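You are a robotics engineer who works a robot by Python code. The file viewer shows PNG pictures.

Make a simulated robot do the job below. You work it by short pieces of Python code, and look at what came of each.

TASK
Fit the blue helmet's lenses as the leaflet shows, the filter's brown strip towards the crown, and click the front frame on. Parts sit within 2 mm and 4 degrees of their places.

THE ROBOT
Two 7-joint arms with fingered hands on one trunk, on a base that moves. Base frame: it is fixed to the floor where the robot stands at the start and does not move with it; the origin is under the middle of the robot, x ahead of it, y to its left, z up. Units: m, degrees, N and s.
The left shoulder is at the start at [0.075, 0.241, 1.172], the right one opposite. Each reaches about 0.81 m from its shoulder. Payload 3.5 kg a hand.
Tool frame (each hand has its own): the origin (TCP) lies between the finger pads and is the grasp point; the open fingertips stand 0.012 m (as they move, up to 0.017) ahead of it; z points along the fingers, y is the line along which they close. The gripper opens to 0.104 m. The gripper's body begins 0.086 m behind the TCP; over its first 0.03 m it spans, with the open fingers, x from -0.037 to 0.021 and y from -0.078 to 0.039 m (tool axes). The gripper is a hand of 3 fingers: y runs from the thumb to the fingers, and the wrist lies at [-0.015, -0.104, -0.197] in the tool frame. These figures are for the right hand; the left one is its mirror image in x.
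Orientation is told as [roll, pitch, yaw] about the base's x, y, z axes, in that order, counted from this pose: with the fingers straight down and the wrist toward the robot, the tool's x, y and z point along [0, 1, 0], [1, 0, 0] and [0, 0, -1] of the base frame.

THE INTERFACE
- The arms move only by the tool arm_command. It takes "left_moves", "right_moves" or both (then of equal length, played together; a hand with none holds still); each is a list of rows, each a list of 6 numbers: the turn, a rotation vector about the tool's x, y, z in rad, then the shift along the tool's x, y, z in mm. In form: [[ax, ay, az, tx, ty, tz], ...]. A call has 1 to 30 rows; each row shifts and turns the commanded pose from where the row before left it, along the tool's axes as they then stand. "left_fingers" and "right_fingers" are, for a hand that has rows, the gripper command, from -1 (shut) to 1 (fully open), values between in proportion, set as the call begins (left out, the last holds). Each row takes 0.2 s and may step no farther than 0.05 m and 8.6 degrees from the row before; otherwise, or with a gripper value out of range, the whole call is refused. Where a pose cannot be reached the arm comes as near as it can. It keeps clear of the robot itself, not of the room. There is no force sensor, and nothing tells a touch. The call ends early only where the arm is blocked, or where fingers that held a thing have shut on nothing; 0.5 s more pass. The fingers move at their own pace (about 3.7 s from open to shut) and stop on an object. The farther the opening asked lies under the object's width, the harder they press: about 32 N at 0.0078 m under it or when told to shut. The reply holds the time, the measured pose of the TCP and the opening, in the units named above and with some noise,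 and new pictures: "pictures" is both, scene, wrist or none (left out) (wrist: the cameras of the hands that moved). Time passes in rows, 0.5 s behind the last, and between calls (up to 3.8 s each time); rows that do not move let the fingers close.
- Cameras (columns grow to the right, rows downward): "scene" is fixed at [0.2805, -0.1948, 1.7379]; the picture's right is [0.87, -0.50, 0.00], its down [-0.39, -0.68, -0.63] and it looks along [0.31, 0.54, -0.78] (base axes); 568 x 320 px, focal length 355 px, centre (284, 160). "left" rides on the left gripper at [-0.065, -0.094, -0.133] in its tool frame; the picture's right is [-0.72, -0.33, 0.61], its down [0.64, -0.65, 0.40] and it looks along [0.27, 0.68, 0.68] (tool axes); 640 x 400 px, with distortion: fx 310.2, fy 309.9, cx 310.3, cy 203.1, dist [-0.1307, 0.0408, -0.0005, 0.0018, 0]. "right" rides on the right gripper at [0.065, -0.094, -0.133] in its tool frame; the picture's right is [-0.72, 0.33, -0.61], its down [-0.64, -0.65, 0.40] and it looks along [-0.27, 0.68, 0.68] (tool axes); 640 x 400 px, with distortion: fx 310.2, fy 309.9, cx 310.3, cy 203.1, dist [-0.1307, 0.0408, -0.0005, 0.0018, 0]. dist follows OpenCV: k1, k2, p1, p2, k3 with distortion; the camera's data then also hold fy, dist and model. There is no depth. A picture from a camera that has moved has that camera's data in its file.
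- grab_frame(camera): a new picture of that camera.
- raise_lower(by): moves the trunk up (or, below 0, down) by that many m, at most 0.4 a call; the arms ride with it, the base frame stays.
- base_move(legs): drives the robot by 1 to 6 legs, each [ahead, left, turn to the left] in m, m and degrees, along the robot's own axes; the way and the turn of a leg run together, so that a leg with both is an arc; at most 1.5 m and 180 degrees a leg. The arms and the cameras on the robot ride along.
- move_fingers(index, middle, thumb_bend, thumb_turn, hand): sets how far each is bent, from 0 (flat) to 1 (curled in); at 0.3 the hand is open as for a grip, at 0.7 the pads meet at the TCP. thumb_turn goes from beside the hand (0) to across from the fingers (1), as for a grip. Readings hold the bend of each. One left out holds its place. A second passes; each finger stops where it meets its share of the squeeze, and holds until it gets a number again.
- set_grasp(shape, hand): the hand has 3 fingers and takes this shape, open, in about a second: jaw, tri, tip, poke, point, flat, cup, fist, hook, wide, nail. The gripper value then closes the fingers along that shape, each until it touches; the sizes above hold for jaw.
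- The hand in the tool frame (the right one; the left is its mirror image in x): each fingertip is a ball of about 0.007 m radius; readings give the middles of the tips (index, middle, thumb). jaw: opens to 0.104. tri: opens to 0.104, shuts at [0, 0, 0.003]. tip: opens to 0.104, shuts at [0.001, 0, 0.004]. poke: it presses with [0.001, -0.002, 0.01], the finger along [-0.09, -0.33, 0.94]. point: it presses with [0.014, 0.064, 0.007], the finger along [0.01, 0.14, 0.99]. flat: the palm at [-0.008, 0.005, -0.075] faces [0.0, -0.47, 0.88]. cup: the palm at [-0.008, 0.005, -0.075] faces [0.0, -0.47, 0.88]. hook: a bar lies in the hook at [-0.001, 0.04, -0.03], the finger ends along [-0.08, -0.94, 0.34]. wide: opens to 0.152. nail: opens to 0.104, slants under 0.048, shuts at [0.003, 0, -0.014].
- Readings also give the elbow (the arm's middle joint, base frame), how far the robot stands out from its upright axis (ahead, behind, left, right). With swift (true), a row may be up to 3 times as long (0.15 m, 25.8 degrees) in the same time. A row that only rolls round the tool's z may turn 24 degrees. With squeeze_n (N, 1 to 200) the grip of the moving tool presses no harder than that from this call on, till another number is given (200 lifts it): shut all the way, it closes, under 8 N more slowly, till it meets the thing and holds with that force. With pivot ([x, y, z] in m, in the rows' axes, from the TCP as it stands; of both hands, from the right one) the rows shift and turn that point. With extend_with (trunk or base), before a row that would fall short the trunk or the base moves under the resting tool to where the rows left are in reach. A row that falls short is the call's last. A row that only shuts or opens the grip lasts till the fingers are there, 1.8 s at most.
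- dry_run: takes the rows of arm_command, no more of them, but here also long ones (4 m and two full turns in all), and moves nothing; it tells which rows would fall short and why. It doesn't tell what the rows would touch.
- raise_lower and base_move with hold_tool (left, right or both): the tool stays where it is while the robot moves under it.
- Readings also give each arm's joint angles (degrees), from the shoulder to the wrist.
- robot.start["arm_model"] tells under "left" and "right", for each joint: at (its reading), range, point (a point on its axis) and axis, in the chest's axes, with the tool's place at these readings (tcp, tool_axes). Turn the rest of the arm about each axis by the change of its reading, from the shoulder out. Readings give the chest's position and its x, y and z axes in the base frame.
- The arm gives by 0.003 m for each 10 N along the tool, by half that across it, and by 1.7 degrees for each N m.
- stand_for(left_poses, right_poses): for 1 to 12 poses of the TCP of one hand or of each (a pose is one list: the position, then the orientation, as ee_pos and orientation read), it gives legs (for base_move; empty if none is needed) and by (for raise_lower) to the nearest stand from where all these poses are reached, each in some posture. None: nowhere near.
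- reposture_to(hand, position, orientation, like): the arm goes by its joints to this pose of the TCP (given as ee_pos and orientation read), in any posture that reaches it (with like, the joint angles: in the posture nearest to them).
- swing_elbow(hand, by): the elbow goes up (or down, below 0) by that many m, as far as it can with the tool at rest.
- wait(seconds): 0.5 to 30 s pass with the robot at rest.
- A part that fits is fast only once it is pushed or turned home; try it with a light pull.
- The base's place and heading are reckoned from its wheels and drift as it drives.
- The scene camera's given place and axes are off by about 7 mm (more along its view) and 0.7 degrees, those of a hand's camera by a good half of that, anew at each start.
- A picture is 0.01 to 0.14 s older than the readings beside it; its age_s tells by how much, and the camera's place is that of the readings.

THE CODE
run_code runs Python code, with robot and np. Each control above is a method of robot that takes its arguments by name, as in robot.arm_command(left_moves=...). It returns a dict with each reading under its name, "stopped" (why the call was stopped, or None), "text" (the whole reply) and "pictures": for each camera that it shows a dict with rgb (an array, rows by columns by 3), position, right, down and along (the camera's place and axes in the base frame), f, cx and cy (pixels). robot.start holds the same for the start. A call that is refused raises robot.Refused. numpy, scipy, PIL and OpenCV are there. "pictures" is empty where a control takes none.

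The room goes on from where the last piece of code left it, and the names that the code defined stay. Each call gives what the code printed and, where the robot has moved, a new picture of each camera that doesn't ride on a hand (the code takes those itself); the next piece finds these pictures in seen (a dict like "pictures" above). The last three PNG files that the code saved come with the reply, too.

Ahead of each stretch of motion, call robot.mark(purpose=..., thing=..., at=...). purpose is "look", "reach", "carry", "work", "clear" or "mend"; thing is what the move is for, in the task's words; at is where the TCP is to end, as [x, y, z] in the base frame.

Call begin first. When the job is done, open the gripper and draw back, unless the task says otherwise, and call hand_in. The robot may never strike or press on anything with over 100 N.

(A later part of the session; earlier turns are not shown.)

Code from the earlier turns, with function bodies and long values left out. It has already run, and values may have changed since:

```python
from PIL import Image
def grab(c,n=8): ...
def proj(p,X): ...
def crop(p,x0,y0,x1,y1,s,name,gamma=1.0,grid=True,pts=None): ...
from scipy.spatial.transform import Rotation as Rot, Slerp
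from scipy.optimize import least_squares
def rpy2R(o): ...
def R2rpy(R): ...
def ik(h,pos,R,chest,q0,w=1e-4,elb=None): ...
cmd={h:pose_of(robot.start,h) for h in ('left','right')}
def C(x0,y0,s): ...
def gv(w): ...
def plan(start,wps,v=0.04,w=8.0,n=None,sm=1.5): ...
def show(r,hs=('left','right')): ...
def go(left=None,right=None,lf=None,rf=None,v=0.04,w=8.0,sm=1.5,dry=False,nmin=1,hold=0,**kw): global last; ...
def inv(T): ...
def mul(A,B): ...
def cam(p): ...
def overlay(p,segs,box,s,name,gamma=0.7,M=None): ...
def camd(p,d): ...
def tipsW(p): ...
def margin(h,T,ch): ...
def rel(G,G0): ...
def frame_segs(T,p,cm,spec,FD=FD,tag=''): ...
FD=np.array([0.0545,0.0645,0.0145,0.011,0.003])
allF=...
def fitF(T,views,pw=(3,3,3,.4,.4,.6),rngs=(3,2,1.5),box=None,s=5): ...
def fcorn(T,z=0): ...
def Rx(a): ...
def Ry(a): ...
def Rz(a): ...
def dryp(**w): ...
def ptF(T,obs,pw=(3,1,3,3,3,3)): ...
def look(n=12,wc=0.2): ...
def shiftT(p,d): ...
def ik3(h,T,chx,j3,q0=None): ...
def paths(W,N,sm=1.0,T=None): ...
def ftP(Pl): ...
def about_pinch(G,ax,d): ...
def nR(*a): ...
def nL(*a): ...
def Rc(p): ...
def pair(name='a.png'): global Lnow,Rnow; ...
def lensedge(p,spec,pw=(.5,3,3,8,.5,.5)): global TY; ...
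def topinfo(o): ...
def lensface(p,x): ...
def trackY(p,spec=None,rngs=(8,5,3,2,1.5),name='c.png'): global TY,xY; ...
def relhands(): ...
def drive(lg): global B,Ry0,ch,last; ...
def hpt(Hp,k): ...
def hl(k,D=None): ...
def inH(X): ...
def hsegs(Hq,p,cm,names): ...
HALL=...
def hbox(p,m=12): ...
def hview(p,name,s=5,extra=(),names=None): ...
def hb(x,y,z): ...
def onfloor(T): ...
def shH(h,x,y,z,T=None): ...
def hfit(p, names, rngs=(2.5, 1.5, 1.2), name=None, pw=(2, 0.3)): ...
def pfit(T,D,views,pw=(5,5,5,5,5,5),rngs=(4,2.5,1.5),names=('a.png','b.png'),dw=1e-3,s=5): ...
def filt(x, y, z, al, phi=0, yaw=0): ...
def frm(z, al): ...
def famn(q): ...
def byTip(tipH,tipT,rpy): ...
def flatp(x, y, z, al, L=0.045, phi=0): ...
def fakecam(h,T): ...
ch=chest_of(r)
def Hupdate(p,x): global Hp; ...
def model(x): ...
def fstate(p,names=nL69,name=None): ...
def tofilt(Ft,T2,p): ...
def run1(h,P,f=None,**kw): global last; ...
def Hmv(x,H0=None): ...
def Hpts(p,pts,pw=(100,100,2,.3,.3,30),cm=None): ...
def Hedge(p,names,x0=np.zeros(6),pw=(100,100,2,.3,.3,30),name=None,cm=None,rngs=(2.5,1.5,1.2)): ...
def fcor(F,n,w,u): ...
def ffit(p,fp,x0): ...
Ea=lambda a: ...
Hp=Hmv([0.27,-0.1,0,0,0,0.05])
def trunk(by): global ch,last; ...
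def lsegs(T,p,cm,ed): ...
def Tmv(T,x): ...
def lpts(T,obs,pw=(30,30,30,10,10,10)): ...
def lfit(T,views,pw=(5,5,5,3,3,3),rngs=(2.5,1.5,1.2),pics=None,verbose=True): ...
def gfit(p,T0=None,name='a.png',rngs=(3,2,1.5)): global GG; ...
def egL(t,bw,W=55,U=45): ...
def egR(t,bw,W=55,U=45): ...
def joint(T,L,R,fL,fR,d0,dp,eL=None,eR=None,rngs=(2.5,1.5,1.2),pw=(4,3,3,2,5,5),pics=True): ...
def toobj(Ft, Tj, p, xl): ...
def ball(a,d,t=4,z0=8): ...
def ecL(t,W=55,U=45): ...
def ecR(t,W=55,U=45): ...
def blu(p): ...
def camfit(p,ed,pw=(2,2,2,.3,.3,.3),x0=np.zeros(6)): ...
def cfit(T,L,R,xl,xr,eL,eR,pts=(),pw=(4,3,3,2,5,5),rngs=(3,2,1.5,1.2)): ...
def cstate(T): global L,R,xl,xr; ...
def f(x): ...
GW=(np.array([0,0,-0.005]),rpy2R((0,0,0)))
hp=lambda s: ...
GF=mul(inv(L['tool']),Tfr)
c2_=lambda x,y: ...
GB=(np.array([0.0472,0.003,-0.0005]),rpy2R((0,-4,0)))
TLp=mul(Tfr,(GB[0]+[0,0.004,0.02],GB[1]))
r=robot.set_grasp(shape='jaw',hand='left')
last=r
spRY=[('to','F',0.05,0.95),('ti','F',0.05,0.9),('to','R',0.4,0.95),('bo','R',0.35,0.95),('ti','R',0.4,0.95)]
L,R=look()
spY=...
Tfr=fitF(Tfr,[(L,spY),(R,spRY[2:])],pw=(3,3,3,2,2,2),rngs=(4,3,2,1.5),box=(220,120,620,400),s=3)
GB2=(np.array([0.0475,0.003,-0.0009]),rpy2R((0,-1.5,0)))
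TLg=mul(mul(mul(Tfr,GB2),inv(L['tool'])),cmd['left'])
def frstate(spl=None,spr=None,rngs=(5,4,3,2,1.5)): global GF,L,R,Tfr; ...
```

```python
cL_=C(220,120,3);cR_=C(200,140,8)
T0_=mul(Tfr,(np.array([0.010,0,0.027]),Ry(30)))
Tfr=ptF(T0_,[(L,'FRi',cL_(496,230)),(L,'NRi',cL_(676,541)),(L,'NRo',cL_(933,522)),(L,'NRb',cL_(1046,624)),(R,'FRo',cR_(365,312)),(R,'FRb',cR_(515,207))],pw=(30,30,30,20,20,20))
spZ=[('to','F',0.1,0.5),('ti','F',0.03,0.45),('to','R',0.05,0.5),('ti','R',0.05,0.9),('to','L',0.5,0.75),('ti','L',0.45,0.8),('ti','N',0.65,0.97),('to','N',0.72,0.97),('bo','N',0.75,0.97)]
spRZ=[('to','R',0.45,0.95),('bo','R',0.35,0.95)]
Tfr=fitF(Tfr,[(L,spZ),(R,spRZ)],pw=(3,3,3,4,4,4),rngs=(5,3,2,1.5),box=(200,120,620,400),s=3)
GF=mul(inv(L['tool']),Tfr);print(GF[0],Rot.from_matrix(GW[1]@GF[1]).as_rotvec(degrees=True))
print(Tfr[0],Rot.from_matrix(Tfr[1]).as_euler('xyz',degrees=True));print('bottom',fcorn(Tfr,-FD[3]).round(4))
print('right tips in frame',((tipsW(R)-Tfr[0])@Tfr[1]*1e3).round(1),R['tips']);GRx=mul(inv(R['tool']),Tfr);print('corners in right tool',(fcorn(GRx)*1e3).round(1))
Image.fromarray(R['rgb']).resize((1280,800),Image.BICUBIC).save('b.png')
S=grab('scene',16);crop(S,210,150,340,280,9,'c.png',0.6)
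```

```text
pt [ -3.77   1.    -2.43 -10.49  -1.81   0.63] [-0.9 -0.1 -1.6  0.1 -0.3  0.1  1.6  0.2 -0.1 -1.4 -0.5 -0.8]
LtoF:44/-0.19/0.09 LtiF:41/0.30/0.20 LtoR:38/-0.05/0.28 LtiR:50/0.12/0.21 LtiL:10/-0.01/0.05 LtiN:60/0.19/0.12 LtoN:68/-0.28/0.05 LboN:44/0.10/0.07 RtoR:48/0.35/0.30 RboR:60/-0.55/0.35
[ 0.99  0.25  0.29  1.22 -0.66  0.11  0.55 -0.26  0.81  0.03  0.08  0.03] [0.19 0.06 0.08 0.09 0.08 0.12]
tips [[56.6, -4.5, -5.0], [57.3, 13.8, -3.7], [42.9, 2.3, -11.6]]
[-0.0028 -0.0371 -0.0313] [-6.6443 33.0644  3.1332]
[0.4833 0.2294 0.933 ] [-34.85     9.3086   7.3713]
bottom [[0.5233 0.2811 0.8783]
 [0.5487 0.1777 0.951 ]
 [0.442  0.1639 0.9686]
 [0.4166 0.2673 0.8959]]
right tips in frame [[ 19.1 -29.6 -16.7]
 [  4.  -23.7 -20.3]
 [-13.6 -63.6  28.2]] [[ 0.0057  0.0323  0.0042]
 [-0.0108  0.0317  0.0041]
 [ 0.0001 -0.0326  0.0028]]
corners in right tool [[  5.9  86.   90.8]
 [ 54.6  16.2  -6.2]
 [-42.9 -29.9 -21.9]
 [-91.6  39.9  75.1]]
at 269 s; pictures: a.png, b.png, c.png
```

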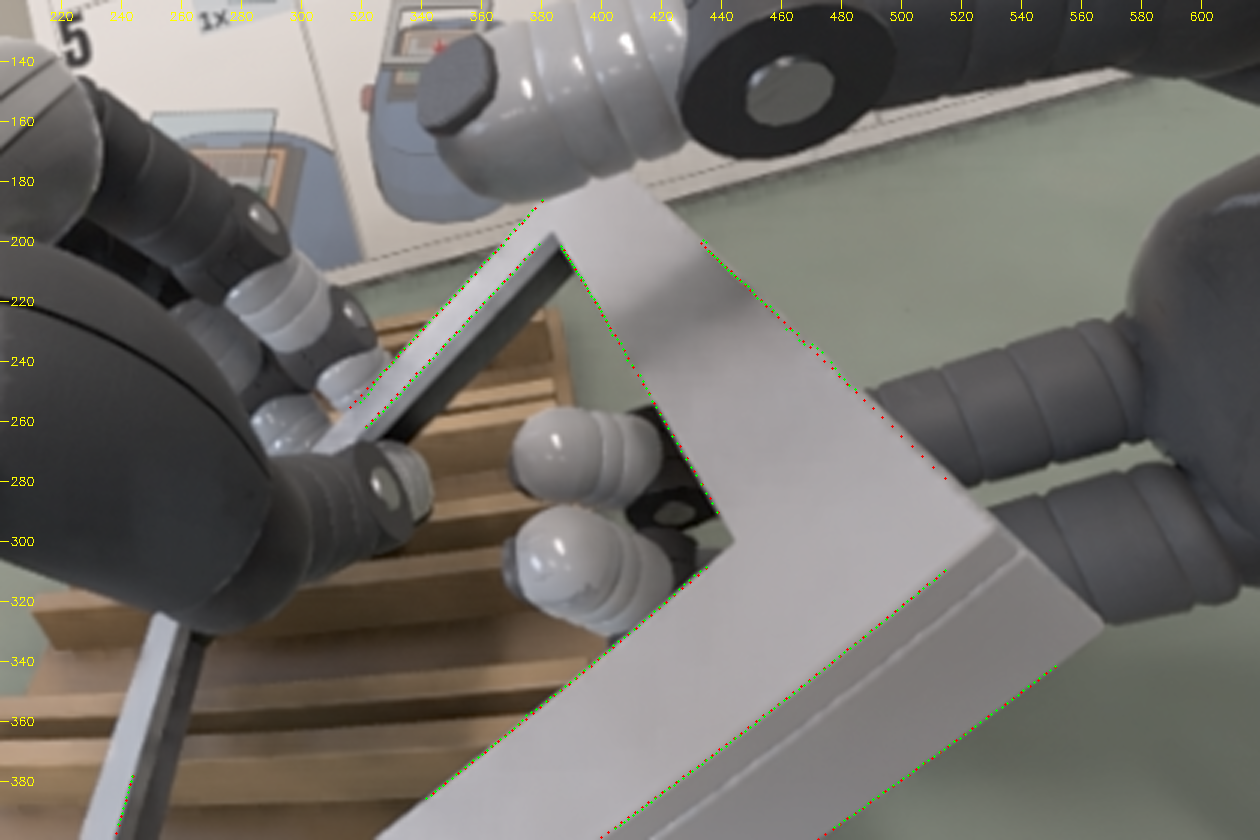

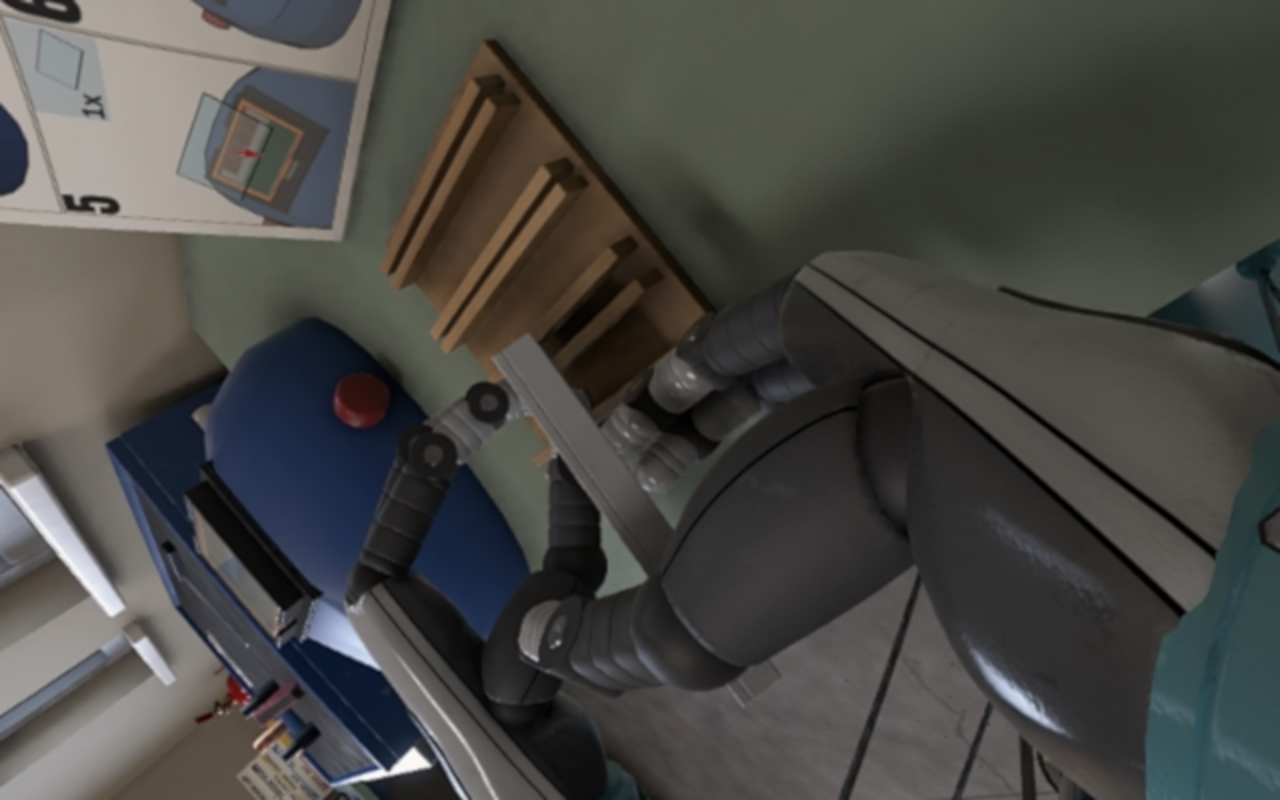

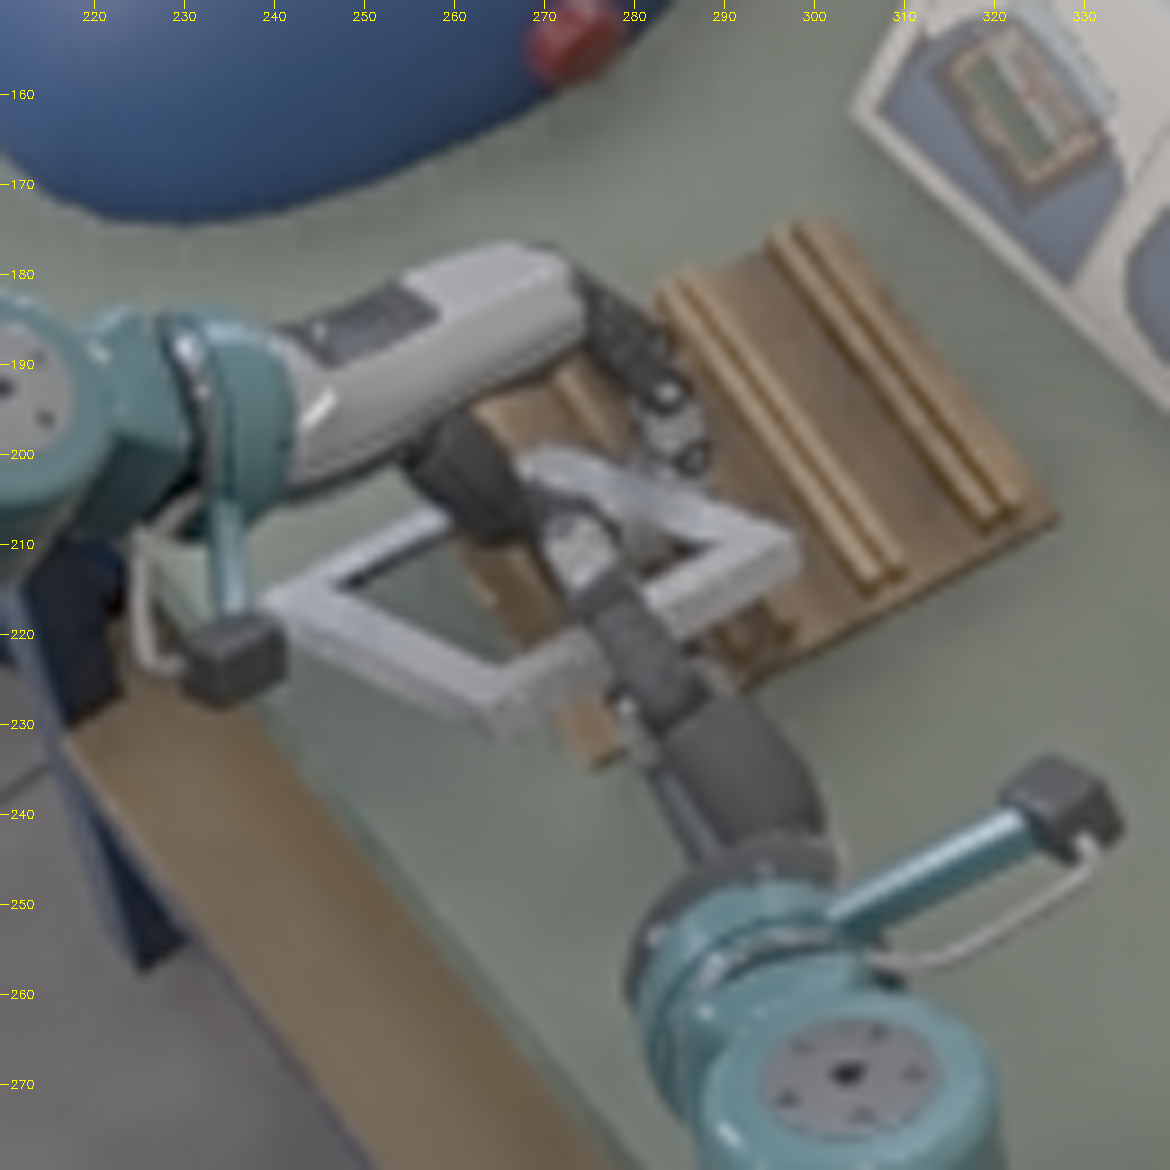

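```python
T_=(cmd['left'][0]+Tfr[1][:,2]*0.006+[0,0,0.004],cmd['left'][1])
robot.mark(purpose='mend',thing='front frame',at=T_[0].tolist())
go(left=[T_],v=0.004,hold=2)
Tfr=(Tfr[0]+Tfr[1][:,2]*0.006+[0,0,0.004],Tfr[1])
frstate(spZ,None,rngs=(8,5,3,2,1.5));print('bottom',fcorn(Tfr,-FD[3]).round(4))
overlay(R,frame_segs(Tfr,R,cam(R),allF),(150,110,420,380),4,'b.png')
```

```text
4 rows t 270.0 stopped None
  left [0.5317 0.2368 0.929 ] [-29.6, -20.5, 22.3] err mm [ 1.4 -0.7  0.7] deg [-0.1 -0.  -0. ] w 0.0056 q [17.7, 8.6, -73.4, 68.8, -54.7, -46.4, 128.8] 
    tips [[-0.0049, 0.0084, 0.0033], [0.0099, 0.0077, 0.0031], [-0.0018, -0.0087, 0.0018]] bend [0.7, 0.7, 0.67, 1.0]
LtoF:37/-0.09/0.10 LtiF:38/0.16/0.20 LtoR:58/0.00/0.30 LtiR:49/-0.10/0.10 LtiL:10/-0.01/0.10 LtiN:60/0.20/0.19 LtoN:65/-0.20/0.10 LboN:41/0.10/0.10
[ 0.74 -1.16 -1.18  1.06 -0.95  0.67  0.    0.    0.    0.    0.    0.  ] [0.17 0.06 0.08 0.1  0.08 0.1 ]
tips [[57.2, -2.9, -4.2], [57.0, 11.9, -2.8], [42.1, 1.5, -11.6]]
change in hand [-0.38 -0.51 -1.1   1.06 -0.93  0.65]
bottom [[0.5239 0.2849 0.888 ]
 [0.5506 0.1803 0.9586]
 [0.4441 0.1644 0.9755]
 [0.4174 0.2691 0.9049]]
at 270 s; pictures: scene, a.png, b.png
```

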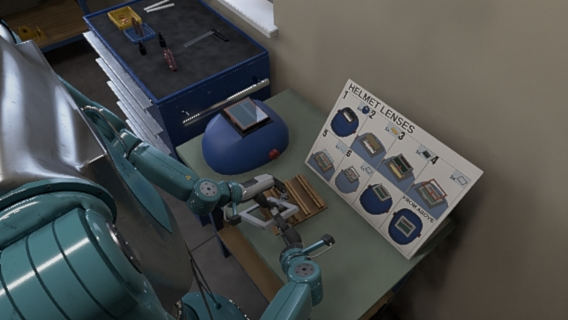

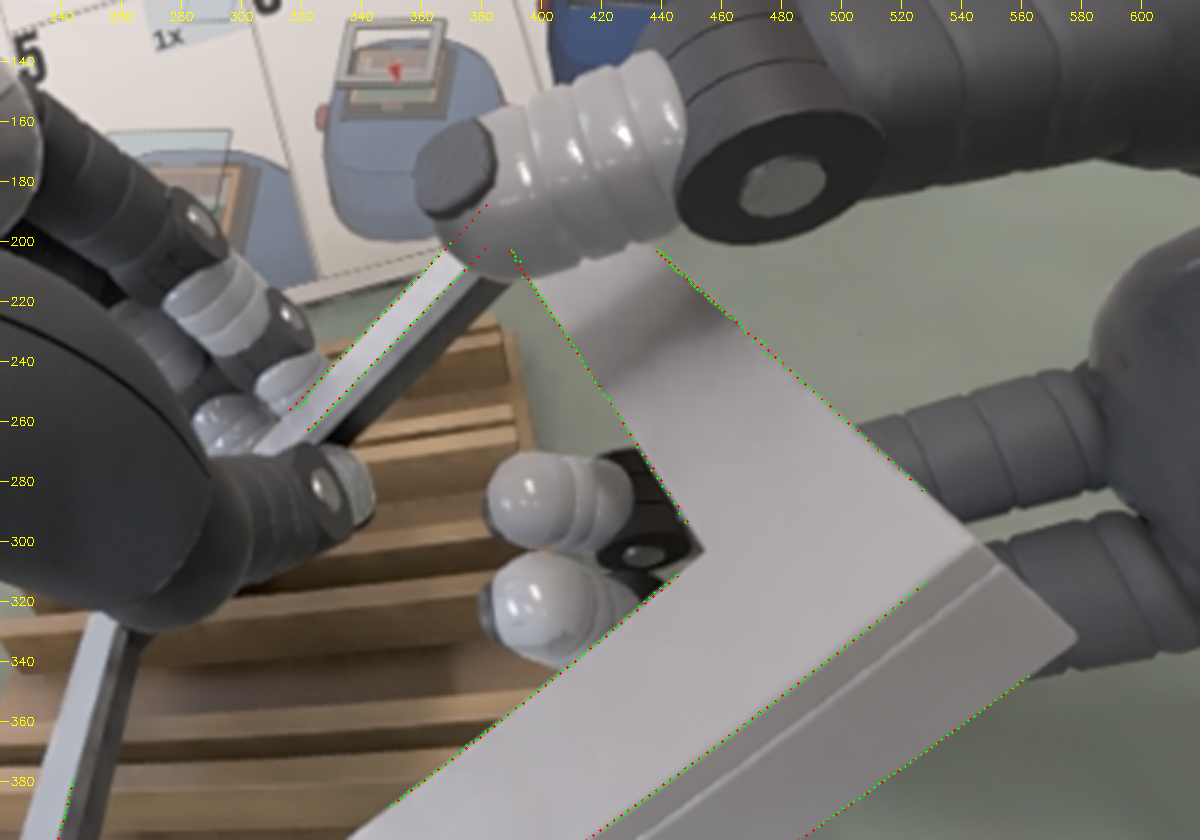

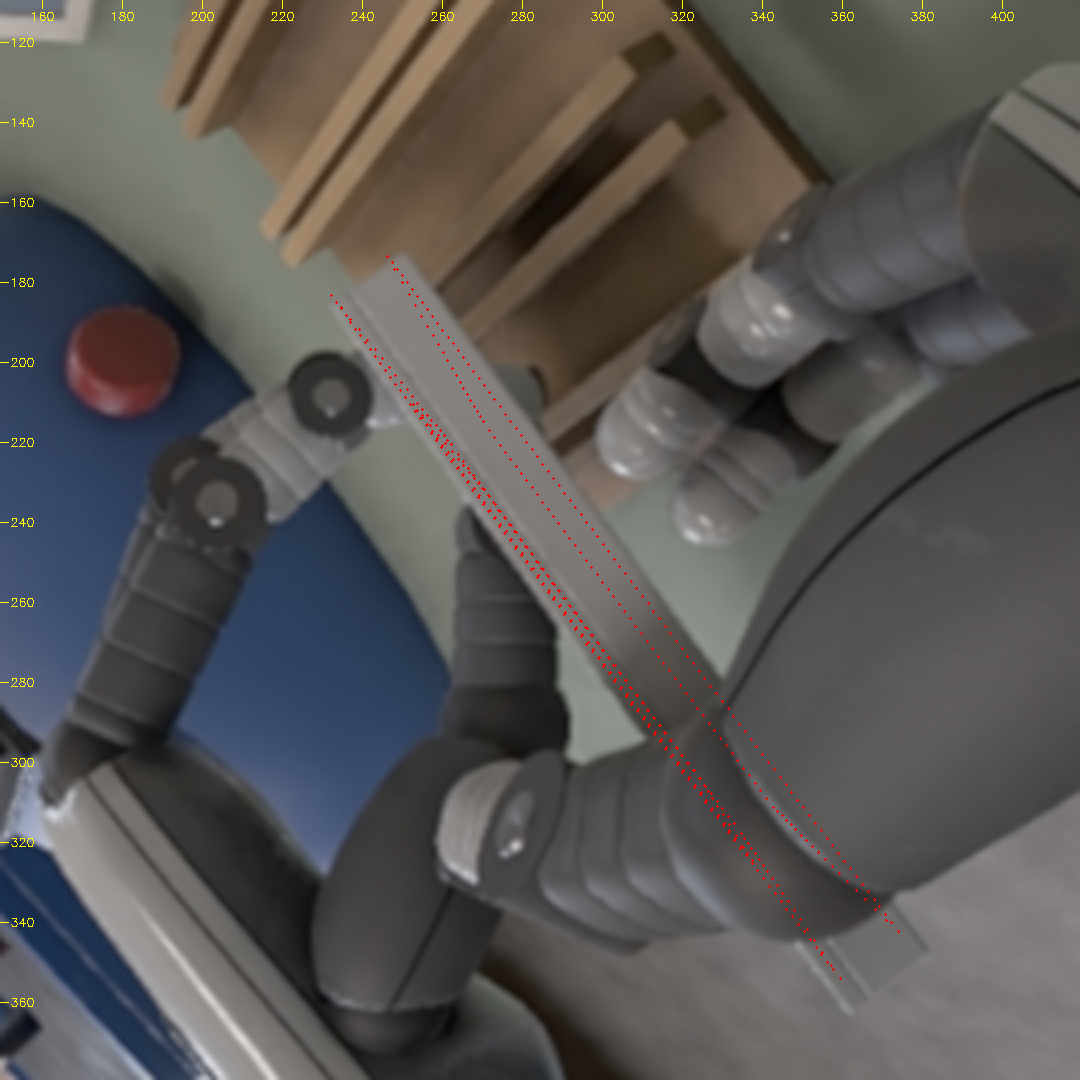

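```python
def fpl(x,y,z,th,yaw=0,roll=0):
    # frame pose: the plate's underside at its near inner corner (x=-51.5) is at holder (x-51.5,y,z); far side raised by th
    R_=Rz(yaw)@Ry(-th)@Rx(roll);return mul(Hp,(np.array([x-51.5,y,z])/1e3+R_@np.array([0.0515,0,0.003]),R_))
Fw=[(np.array([0.505,0.28,1.01]),Rz(8)@Ry(0)@Rx(-18)),(np.array([0.55,0.42,1.045]),Rz(8)@Ry(-8)@Rx(-4)),fpl(-4,0,32,11)]
Wl=[mul(F_,inv(GF)) for F_ in Fw];Tseat=mul(fpl(0,0,14.5,12),inv(GF))
def rotH(T,piv,deg):
    pw_=Hp[0]+Hp[1]@np.array(piv)/1e3;Rw=Hp[1]@Ry(deg)@Hp[1].T;return (pw_+Rw@(T[0]-pw_),Rw@T[1])
print(Tseat[0],R2rpy(Tseat[1]),'cam',inH(Tseat[0]+Tseat[1]@[-0.065,-0.094,-0.133]))
for dz in (0,-0.08):
    chx=(ch[0]+[0,0,dz],ch[1]);q=np.array(last['left_joint angles']);print(dz)
    for T_ in plan(cmd['left'],Wl,n=8)+[Tseat]+[rotH(Tseat,(39,0,34),a) for a in (15,30,50)]:
        q,e=ik('left',T_[0],T_[1],chx,q);print('  ',q.round().astype(int).tolist(),round(e,4),margin('left',T_,chx).round(3))
    for j3 in (-20,-35,-50): print('   j3',famn(ik3('left',Tseat,chx,j3)))
TRo=(cmd['right'][0]-Tfr[1][:,1]*0.065+Tfr[1][:,2]*0.001,cmd['right'][1]);print(TRo[0]);print('right tips in frame',((tipsW(R)-Tfr[0])@Tfr[1]*1e3).round(1))
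print(proj(fakecam('right',TRo),[Hp[0]+Hp[1]@hl(k) for k in ('fl_F_L','fl_F_R','fl_N_L','fl_N_R')]))
print(dryp(left=plan(cmd['left'],Wl,n=14)+[Tseat]+[rotH(Tseat,(39,0,34),a) for a in range(6,54,6)]))
```

```text
[0.6226 0.5531 1.0072] [  8.796  -43.8595   0.9278] cam [-113.9  -63.9   55.5]
0
   [18, 11, -73, 74, -52, -50, 121] 0.0 0.086
   [21, 16, -74, 85, -49, -56, 108] 0.0 0.115
   [23, 22, -73, 90, -48, -58, 102] 0.0 0.131
   [25, 27, -72, 92, -48, -57, 100] 0.0 0.137
   [27, 32, -72, 92, -49, -54, 100] 0.0 0.138
   [28, 37, -71, 88, -52, -50, 105] 0.0 0.125
   [29, 40, -71, 82, -59, -44, 114] 0.0 0.105
   [30, 40, -71, 78, -62, -42, 119] 0.0 0.094
   [30, 37, -72, 71, -68, -42, 125] 0.0 0.078
   [40, 42, -80, 79, -34, -38, 103] 0.0001 0.099
   [54, 42, -92, 79, 1, -36, 83] 0.0001 0.099
   [63, 36, -94, 67, 48, -40, 45] 0.0001 0.067
   j3 [8, 18, -20, 71, -104, -13, 120]
   j3 [12, 26, -35, 71, -88, -23, 117]
   j3 [19, 32, -50, 71, -78, -32, 120]
-0.08
   [21, 17, -73, 95, -40, -60, 106] 0.0001 0.148
   [25, 21, -74, 103, -38, -66, 96] 0.0 0.174
   [28, 26, -73, 107, -37, -67, 91] 0.0 0.189
   [30, 32, -72, 108, -36, -65, 88] 0.0 0.196
   [32, 38, -71, 108, -36, -61, 88] 0.0 0.195
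   [33, 44, -70, 105, -38, -55, 92] 0.0 0.183
   [32, 48, -68, 99, -42, -48, 98] 0.0 0.163
   [32, 49, -68, 96, -45, -45, 102] 0.0 0.152
   [31, 47, -68, 92, -50, -44, 106] 0.0 0.137
   [43, 50, -76, 96, -18, -43, 86] 0.0001 0.151
   [55, 49, -82, 94, 14, -45, 68] 0.0001 0.143
   [63, 43, -81, 81, 49, -54, 40] 0.0001 0.102
   j3 [6, 25, -20, 92, -42, -19, 63]
   j3 [12, 35, -35, 92, -51, -28, 84]
   j3 [20, 42, -50, 92, -52, -36, 96]
[0.5062 0.1403 0.9987]
right tips in frame [[ 18.2 -26.8 -24.6]
 [  3.2 -20.9 -28.1]
 [-14.1 -59.6  21.5]]
[[128.3934 267.9641]
 [128.804  238.3313]
 [169.6296 314.7459]
 [179.3597 295.8486]]
every row is in reach
at 270 s; pictures: scene
```

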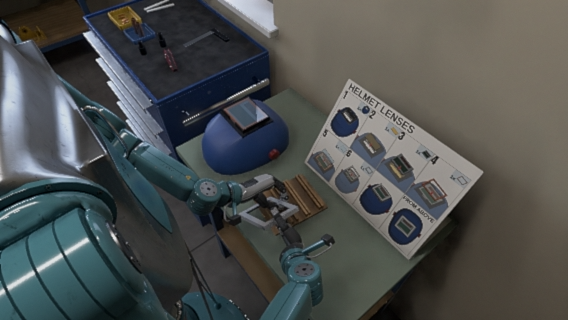

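```python
robot.mark(purpose='clear',thing='front frame',at=TRo[0].tolist())
go(right=[TRo],v=0.02)
robot.mark(purpose='carry',thing='front frame',at=Wl[-1][0].tolist())
if not last['stopped']: go(left=[Wl[0]+(0.022,),Wl[1],Wl[2]+(0.022,)],v=0.03,w=6)
Tfr=mul(cmd['left'],GF)
spZ=[('to','F',0.03,0.5),('ti','F',0.03,0.45),('to','R',0.05,0.95),('ti','R',0.05,0.95),('ti','L',0.45,0.8),('ti','N',0.65,0.97),('to','N',0.72,0.97),('bo','N',0.75,0.97)]
frstate(spZ,None,rngs=(10,6,4,2,1.5));L106,R106=L,R
print(inH(fcorn(Tfr,-FD[3])))
overlay(L,hsegs(Hp,L,cam(L),HALL),(220,150,640,400),3,'b.png',0.6)
crop(R,90,210,200,350,8,'c.png',0.6)
```

```text
5 rows t 271.5 stopped None
  right [0.5065 0.1398 0.9992] [105.6, 74.2, 13.4] err mm [ 0.3 -0.5  0.5] deg [-0.   0.   0.1] w 0.0506 q [0.4, 30.8, -26.1, 82.1, 94.6, -45.6, 74.1] 
    tips [[0.0057, 0.0323, 0.0042], [-0.0108, 0.0317, 0.0041], [0.0001, -0.0326, 0.0028]] bend [0.51, 0.51, 0.52, 1.0]
17 rows t 275.4 stopped None
  left [0.6199 0.5526 1.0211] [8.1, -43.1, 1.0] err mm [ 0.9 -0.  -1.9] deg [-0.4 -0.2 -0.4] w 0.0074 q [29.3, 40.3, -70.0, 77.5, -63.1, -41.7, 119.4] 
    tips [[-0.0062, 0.007, 0.0025], [0.0099, 0.0077, 0.0031], [0.0008, -0.0093, 0.0017]] bend [0.7, 0.7, 0.67, 1.0]
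LtoF:55/-0.10/0.10 LtiF:42/0.19/0.10 LtoR:87/0.07/0.13 LtiR:58/0.08/0.09 LtiL:8/0.02/0.05 LtiN:61/0.21/0.09 LtoN:58/-0.20/0.00 LboN:35/0.08/0.00
[-0.27  1.46 -1.15 -0.68 -0.89 -0.44  0.    0.    0.    0.    0.    0.  ] [0.18 0.05 0.08 0.09 0.08 0.09]
tips [[56.5, -4.3, -4.9], [57.9, 11.7, -3.2], [42.4, 4.0, -11.8]]
change in hand [-0.95  0.47 -0.32 -0.42 -0.77 -0.26]
[[ 50.8  65.4  42.6]
 [ 49.6 -63.6  43.9]
 [-57.1 -62.8  21.5]
 [-55.8  66.2  20.2]]
at 275 s; pictures: scene, a.png, b.png, c.png
```

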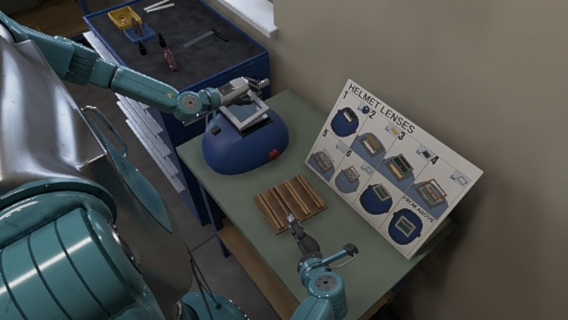

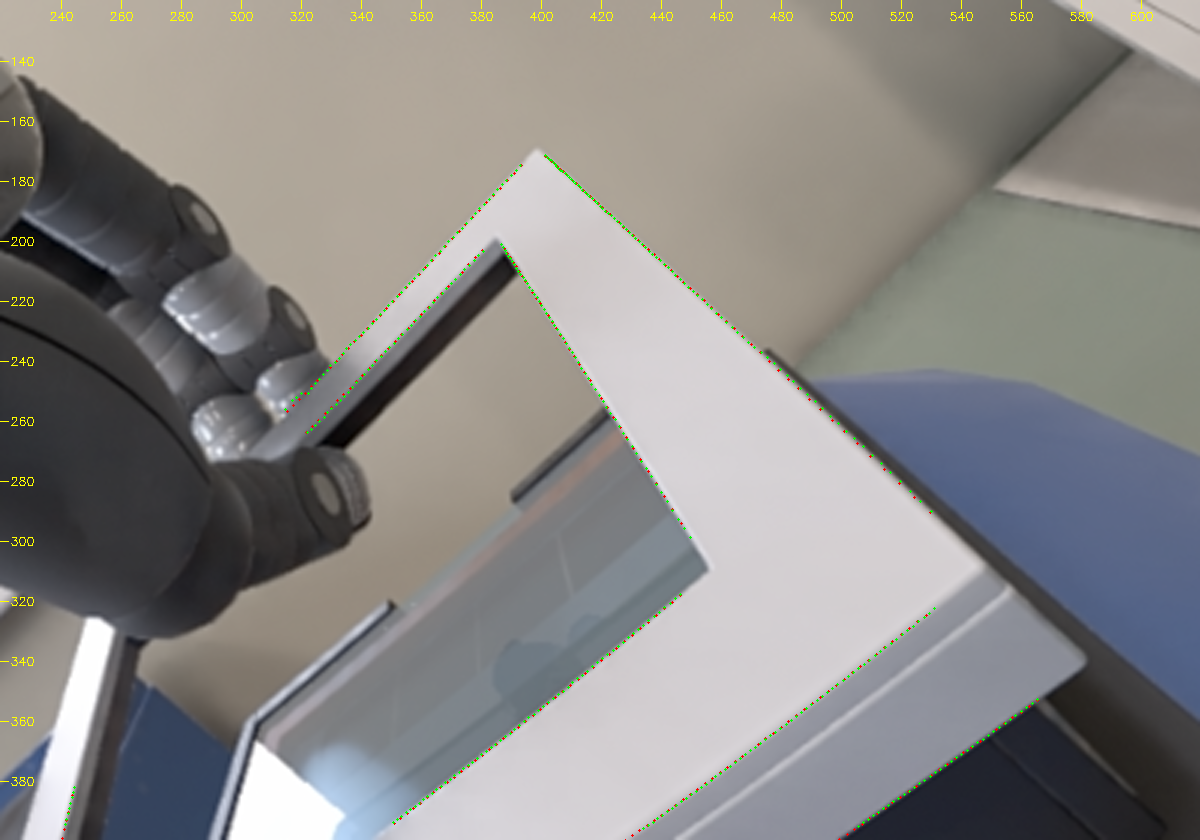

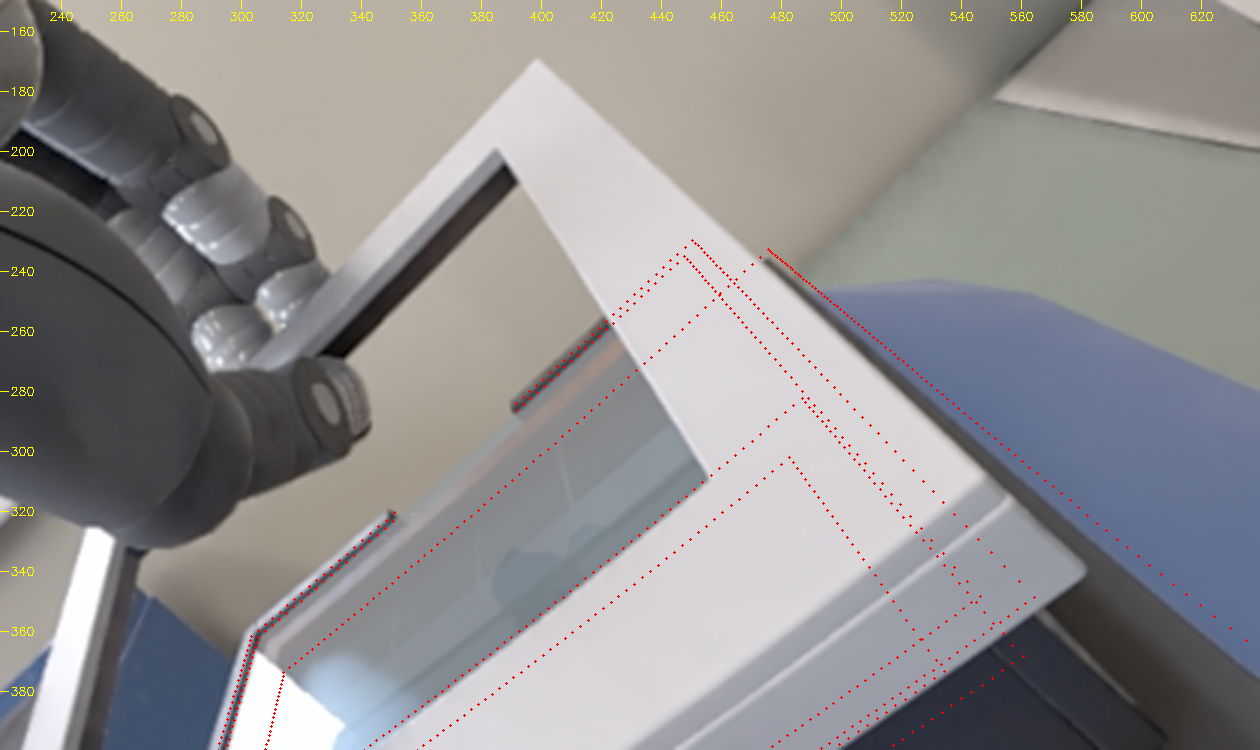

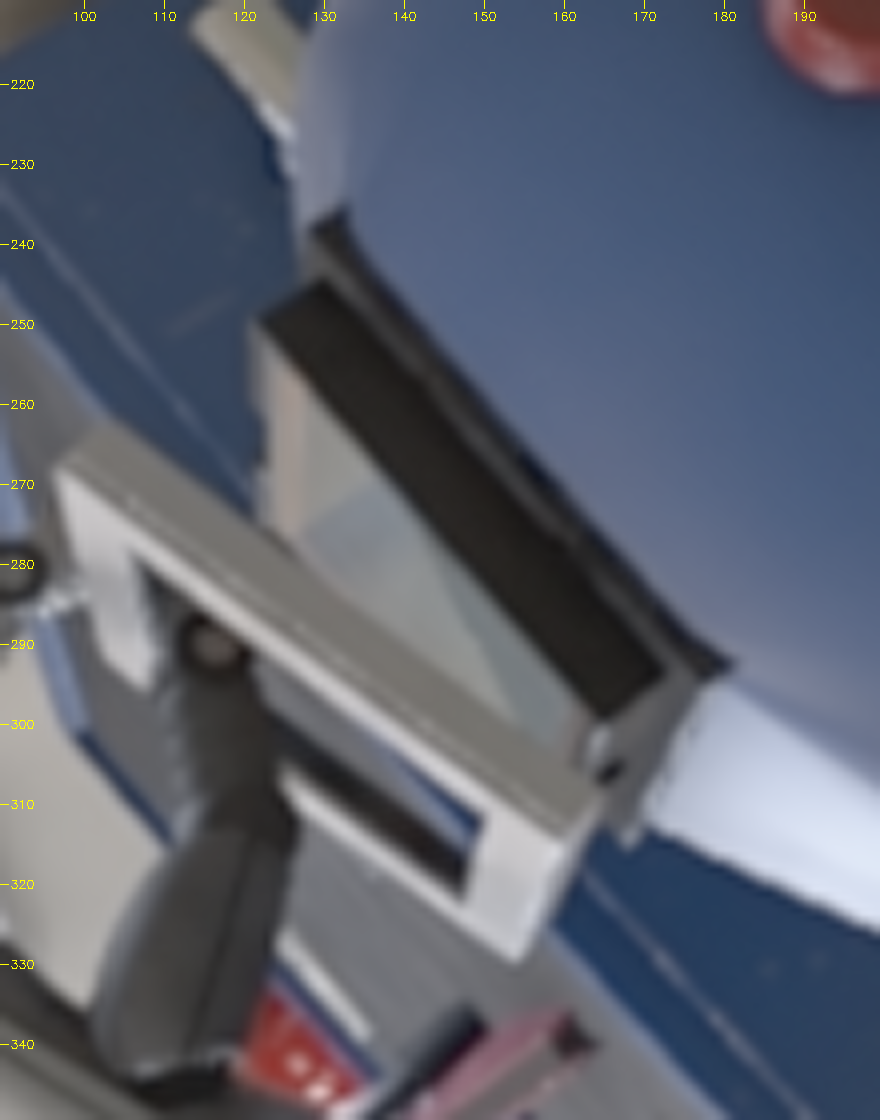

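```python
cB=C(220,150,3);cC=C(90,210,8)
def campts(p,pts,pw=(3,3,3,.5,.5,.5)):
    def f(x): return np.r_[np.concatenate([proj(camd(p,x),Hp[0]+Hp[1]@np.array(a)/1e3)[0]-np.array(uv) for a,uv in pts])/0.6,x/np.array(pw)]
    s=least_squares(f,np.zeros(6));print(p['hand'],'pts',s.x.round(2),(s.fun[:-6]*.6).round(1));return s.x
xl=campts(L,[((-49.9,-60,0),cB(1167,737)),((49.9,-16.2,14.1),cB(511,402)),((49.9,16.2,14.1),cB(390,510)),((56.7,-66.8,0),cB(767,257)),((49.9,60,14.1),cB(245,629))])
xr=campts(R,[((-49.9,-60,0),cC(664,674)),((49.9,-60,0),cC(323,280)),((49.9,-60,14.1),cC(257,322)),((-49.9,-60,14.1),cC(597,718)),((56.7,-66.8,0),cC(308,231))])
eHL5=[((49.9,19,14.1),(49.9,57,14.1)),((49.9,-18,14.1),(49.9,-35,14.1)),((47,60,14.1),(15,60,14.1)),((50,-66.8,0),(-38,-66.8,0)),((-49.9,-60,1),(-49.9,-60,9))]
eHR5=[((46,-60,14.1),(-46,-60,14.1)),((46,-60,0),(-46,-60,0)),((49.9,-60,2),(49.9,-60,12)),((-49.9,-60,2),(-49.9,-60,12)),((-56.7,-55,0),(-56.7,55,0))]
xl2=camfit(L,eHL5,pw=(1,1,1,.2,.2,.2),x0=xl);xr2=camfit(R,eHR5,pw=(1,1,1,.2,.2,.2),x0=xr)
for x_ in (xl,xl2): print('left',inH(fcorn(mul(shiftT(L,x_)[1],Tfr),-FD[3])).tolist())
Tfc=mul(shiftT(L,xl2)[1],Tfr)
overlay(L,lsegs(Hp,L,camd(L,xl2),eHL5),(270,210,640,400),4,'b.png',0.6)
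overlay(R,lsegs(Hp,R,camd(R,xr2),eHR5)+frame_segs(Tfc,R,camd(R,xr2),allF),(90,210,200,350),8,'c.png',0.6)
```

```text
left pts [ 0.9  -0.81 -1.17 -0.28 -0.37 -0.79] [ 0.   0.   0.3  0.3  0.1 -0.5 -0.5 -0.3 -0.   0.5]
right pts [ 3.45 -0.07 -4.4   0.15 -0.05 -0.33] [ 0.4  0.2 -0.  -0.7 -0.2 -0.7  0.9  1.  -0.9  0.2]
0:26/0.12/0.10 1:15/0.13/0.10 2:17/0.02/0.10 3:75/0.22/0.31 4:17/0.15/0.09
left [ 1.49 -0.95 -1.41 -0.36 -0.47 -0.46]
0:30/-0.44/0.10 1:30/0.41/0.10 2:3/0.09/0.00 3:3/-0.11/0.00 4:7/-0.00/0.20
right [ 3.45 -0.13 -4.45  0.16 -0.06 -0.31]
left [[49.2, 64.8, 41.6], [48.9, -64.2, 44.6], [-57.6, -64.5, 21.6], [-57.4, 64.5, 18.7]]
left [[48.7, 64.8, 41.9], [48.8, -64.2, 44.1], [-57.8, -64.6, 21.2], [-57.8, 64.4, 19.0]]
at 275 s; pictures: b.png, c.png
```

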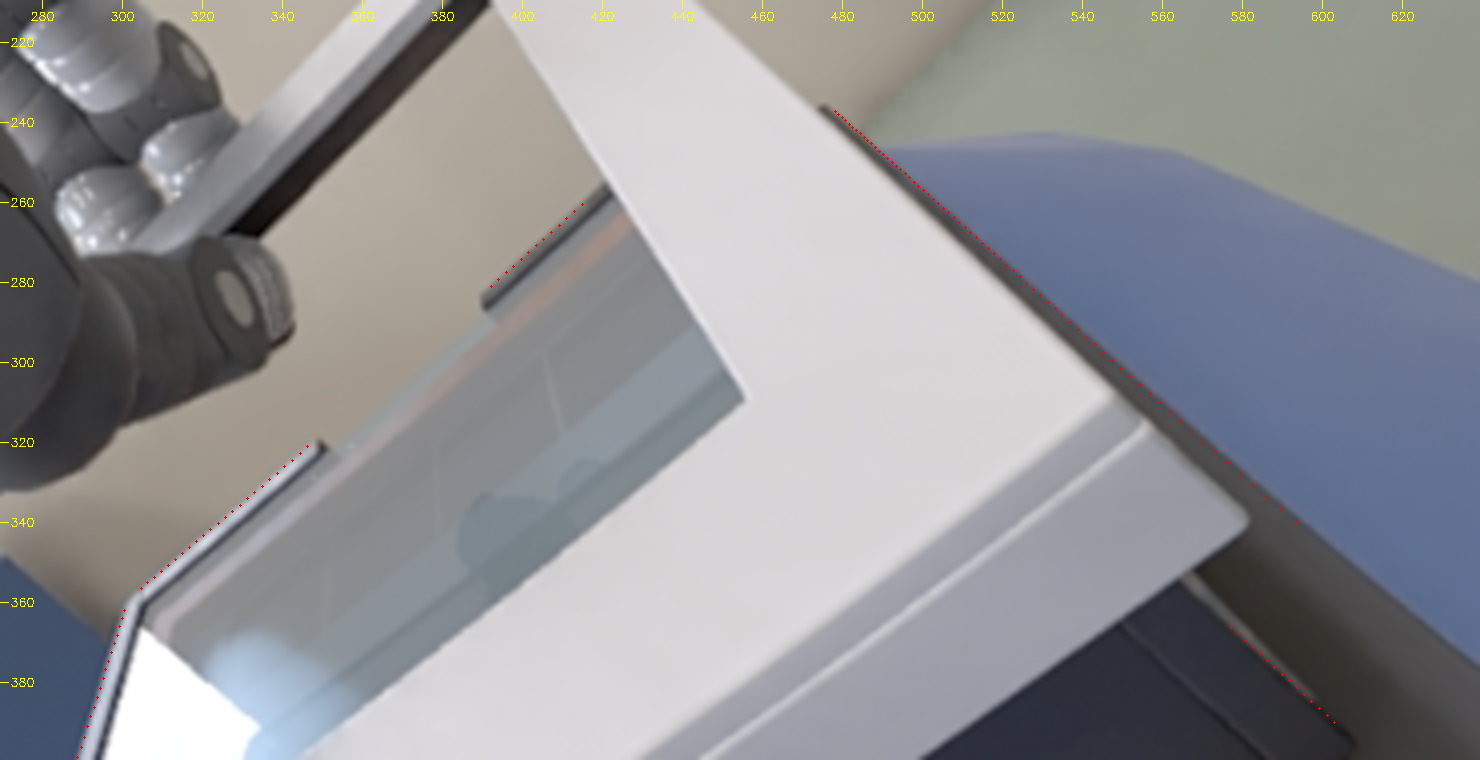

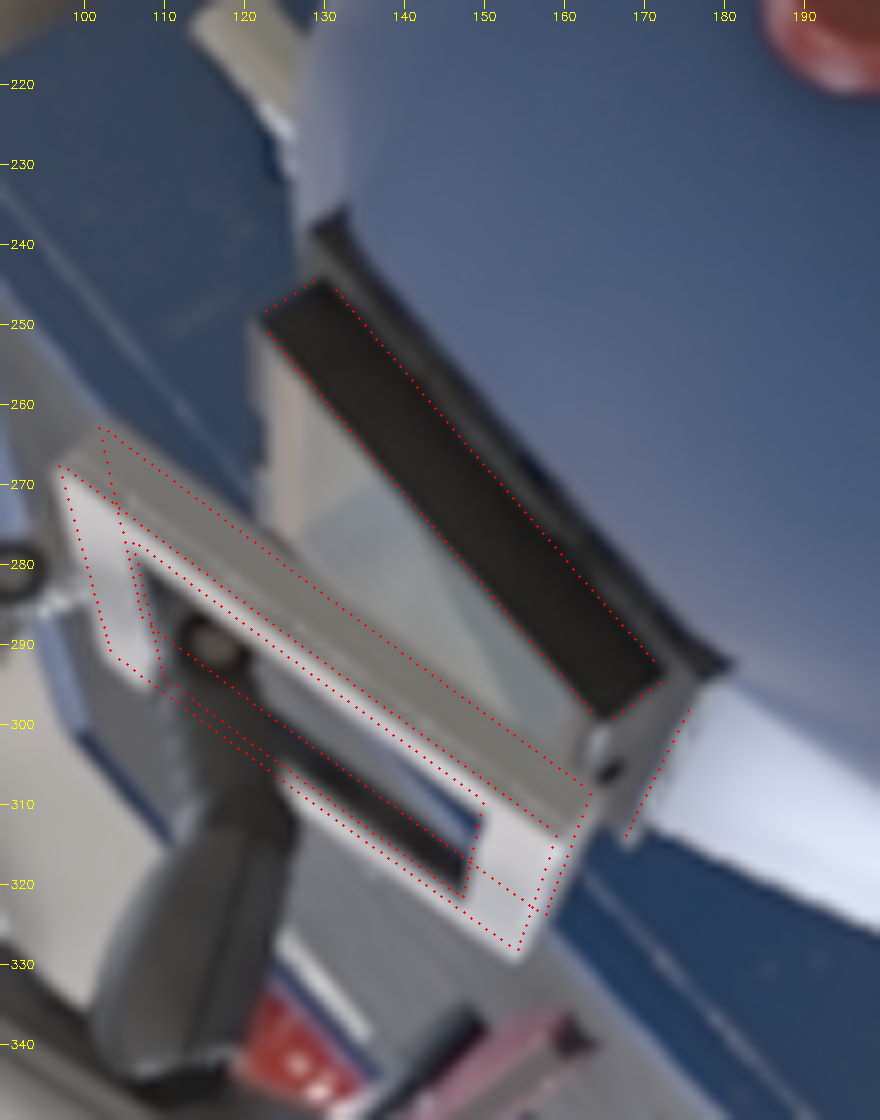

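```python
w1=toobj(fpl(-3.5,0,22,12,roll=-0.3),Tfc,L,None);Ft=fpl(-1.5,0,15.3,12,roll=-0.3);w2=toobj(Ft,Tfc,L,None)
robot.mark(purpose='carry',thing='front frame',at=w2[0].tolist())
go(left=[w1,w2],v=0.003,w=1.5)
Tfr=mul(cmd['left'],GF)
frstate(spZ,None,rngs=(10,6,4,2,1.5));L107,R107=L,R
print('raw',inH(fcorn(Tfr,-FD[3])).tolist())
overlay(L,lsegs(Hp,L,camd(L,xl2),eHL5),(250,170,640,400),4,'b.png',0.6)
overlay(R,lsegs(Hp,R,camd(R,xr2),eHR5)+frame_segs(Ft,R,camd(R,xr2),allF),(90,210,200,350),8,'c.png',0.6)
```

```text
7 rows t 277.0 stopped None
  left [0.6239 0.5528 1.0095] [9.3, -42.7, 0.6] err mm [1.1 0.1 0.7] deg [-0.2 -0.   0.1] w 0.0074 q [29.4, 37.9, -70.3, 72.9, -65.9, -41.1, 121.7] 
    tips [[-0.0062, 0.007, 0.0025], [0.0099, 0.0077, 0.0031], [0.0008, -0.0093, 0.0017]] bend [0.7, 0.7, 0.67, 1.0]
LtoF:53/0.03/0.09 LtiF:42/-0.08/0.09 LtoR:88/0.02/0.12 LtiR:57/-0.05/0.24 LtiL:9/-0.05/0.10 LtiN:7/-0.23/0.60 LtoN:59/0.03/0.12 LboN:3/0.19/0.68
[-0.65  0.14  1.69  2.36  1.32  0.4   0.    0.    0.    0.    0.    0.  ] [0.21 0.05 0.11 0.11 0.1  0.08]
tips [[58.4, -4.4, -4.9], [59.9, 11.7, -3.9], [44.5, 3.7, -12.6]]
change in hand [-1.8  -0.56  1.59  2.48  1.32  0.37]
raw [[51.7, 65.2, 32.8], [52.6, -63.6, 27.0], [-54.6, -63.5, 7.4], [-55.6, 65.3, 13.2]]
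at 277 s; pictures: scene, a.png, b.png, c.png
```

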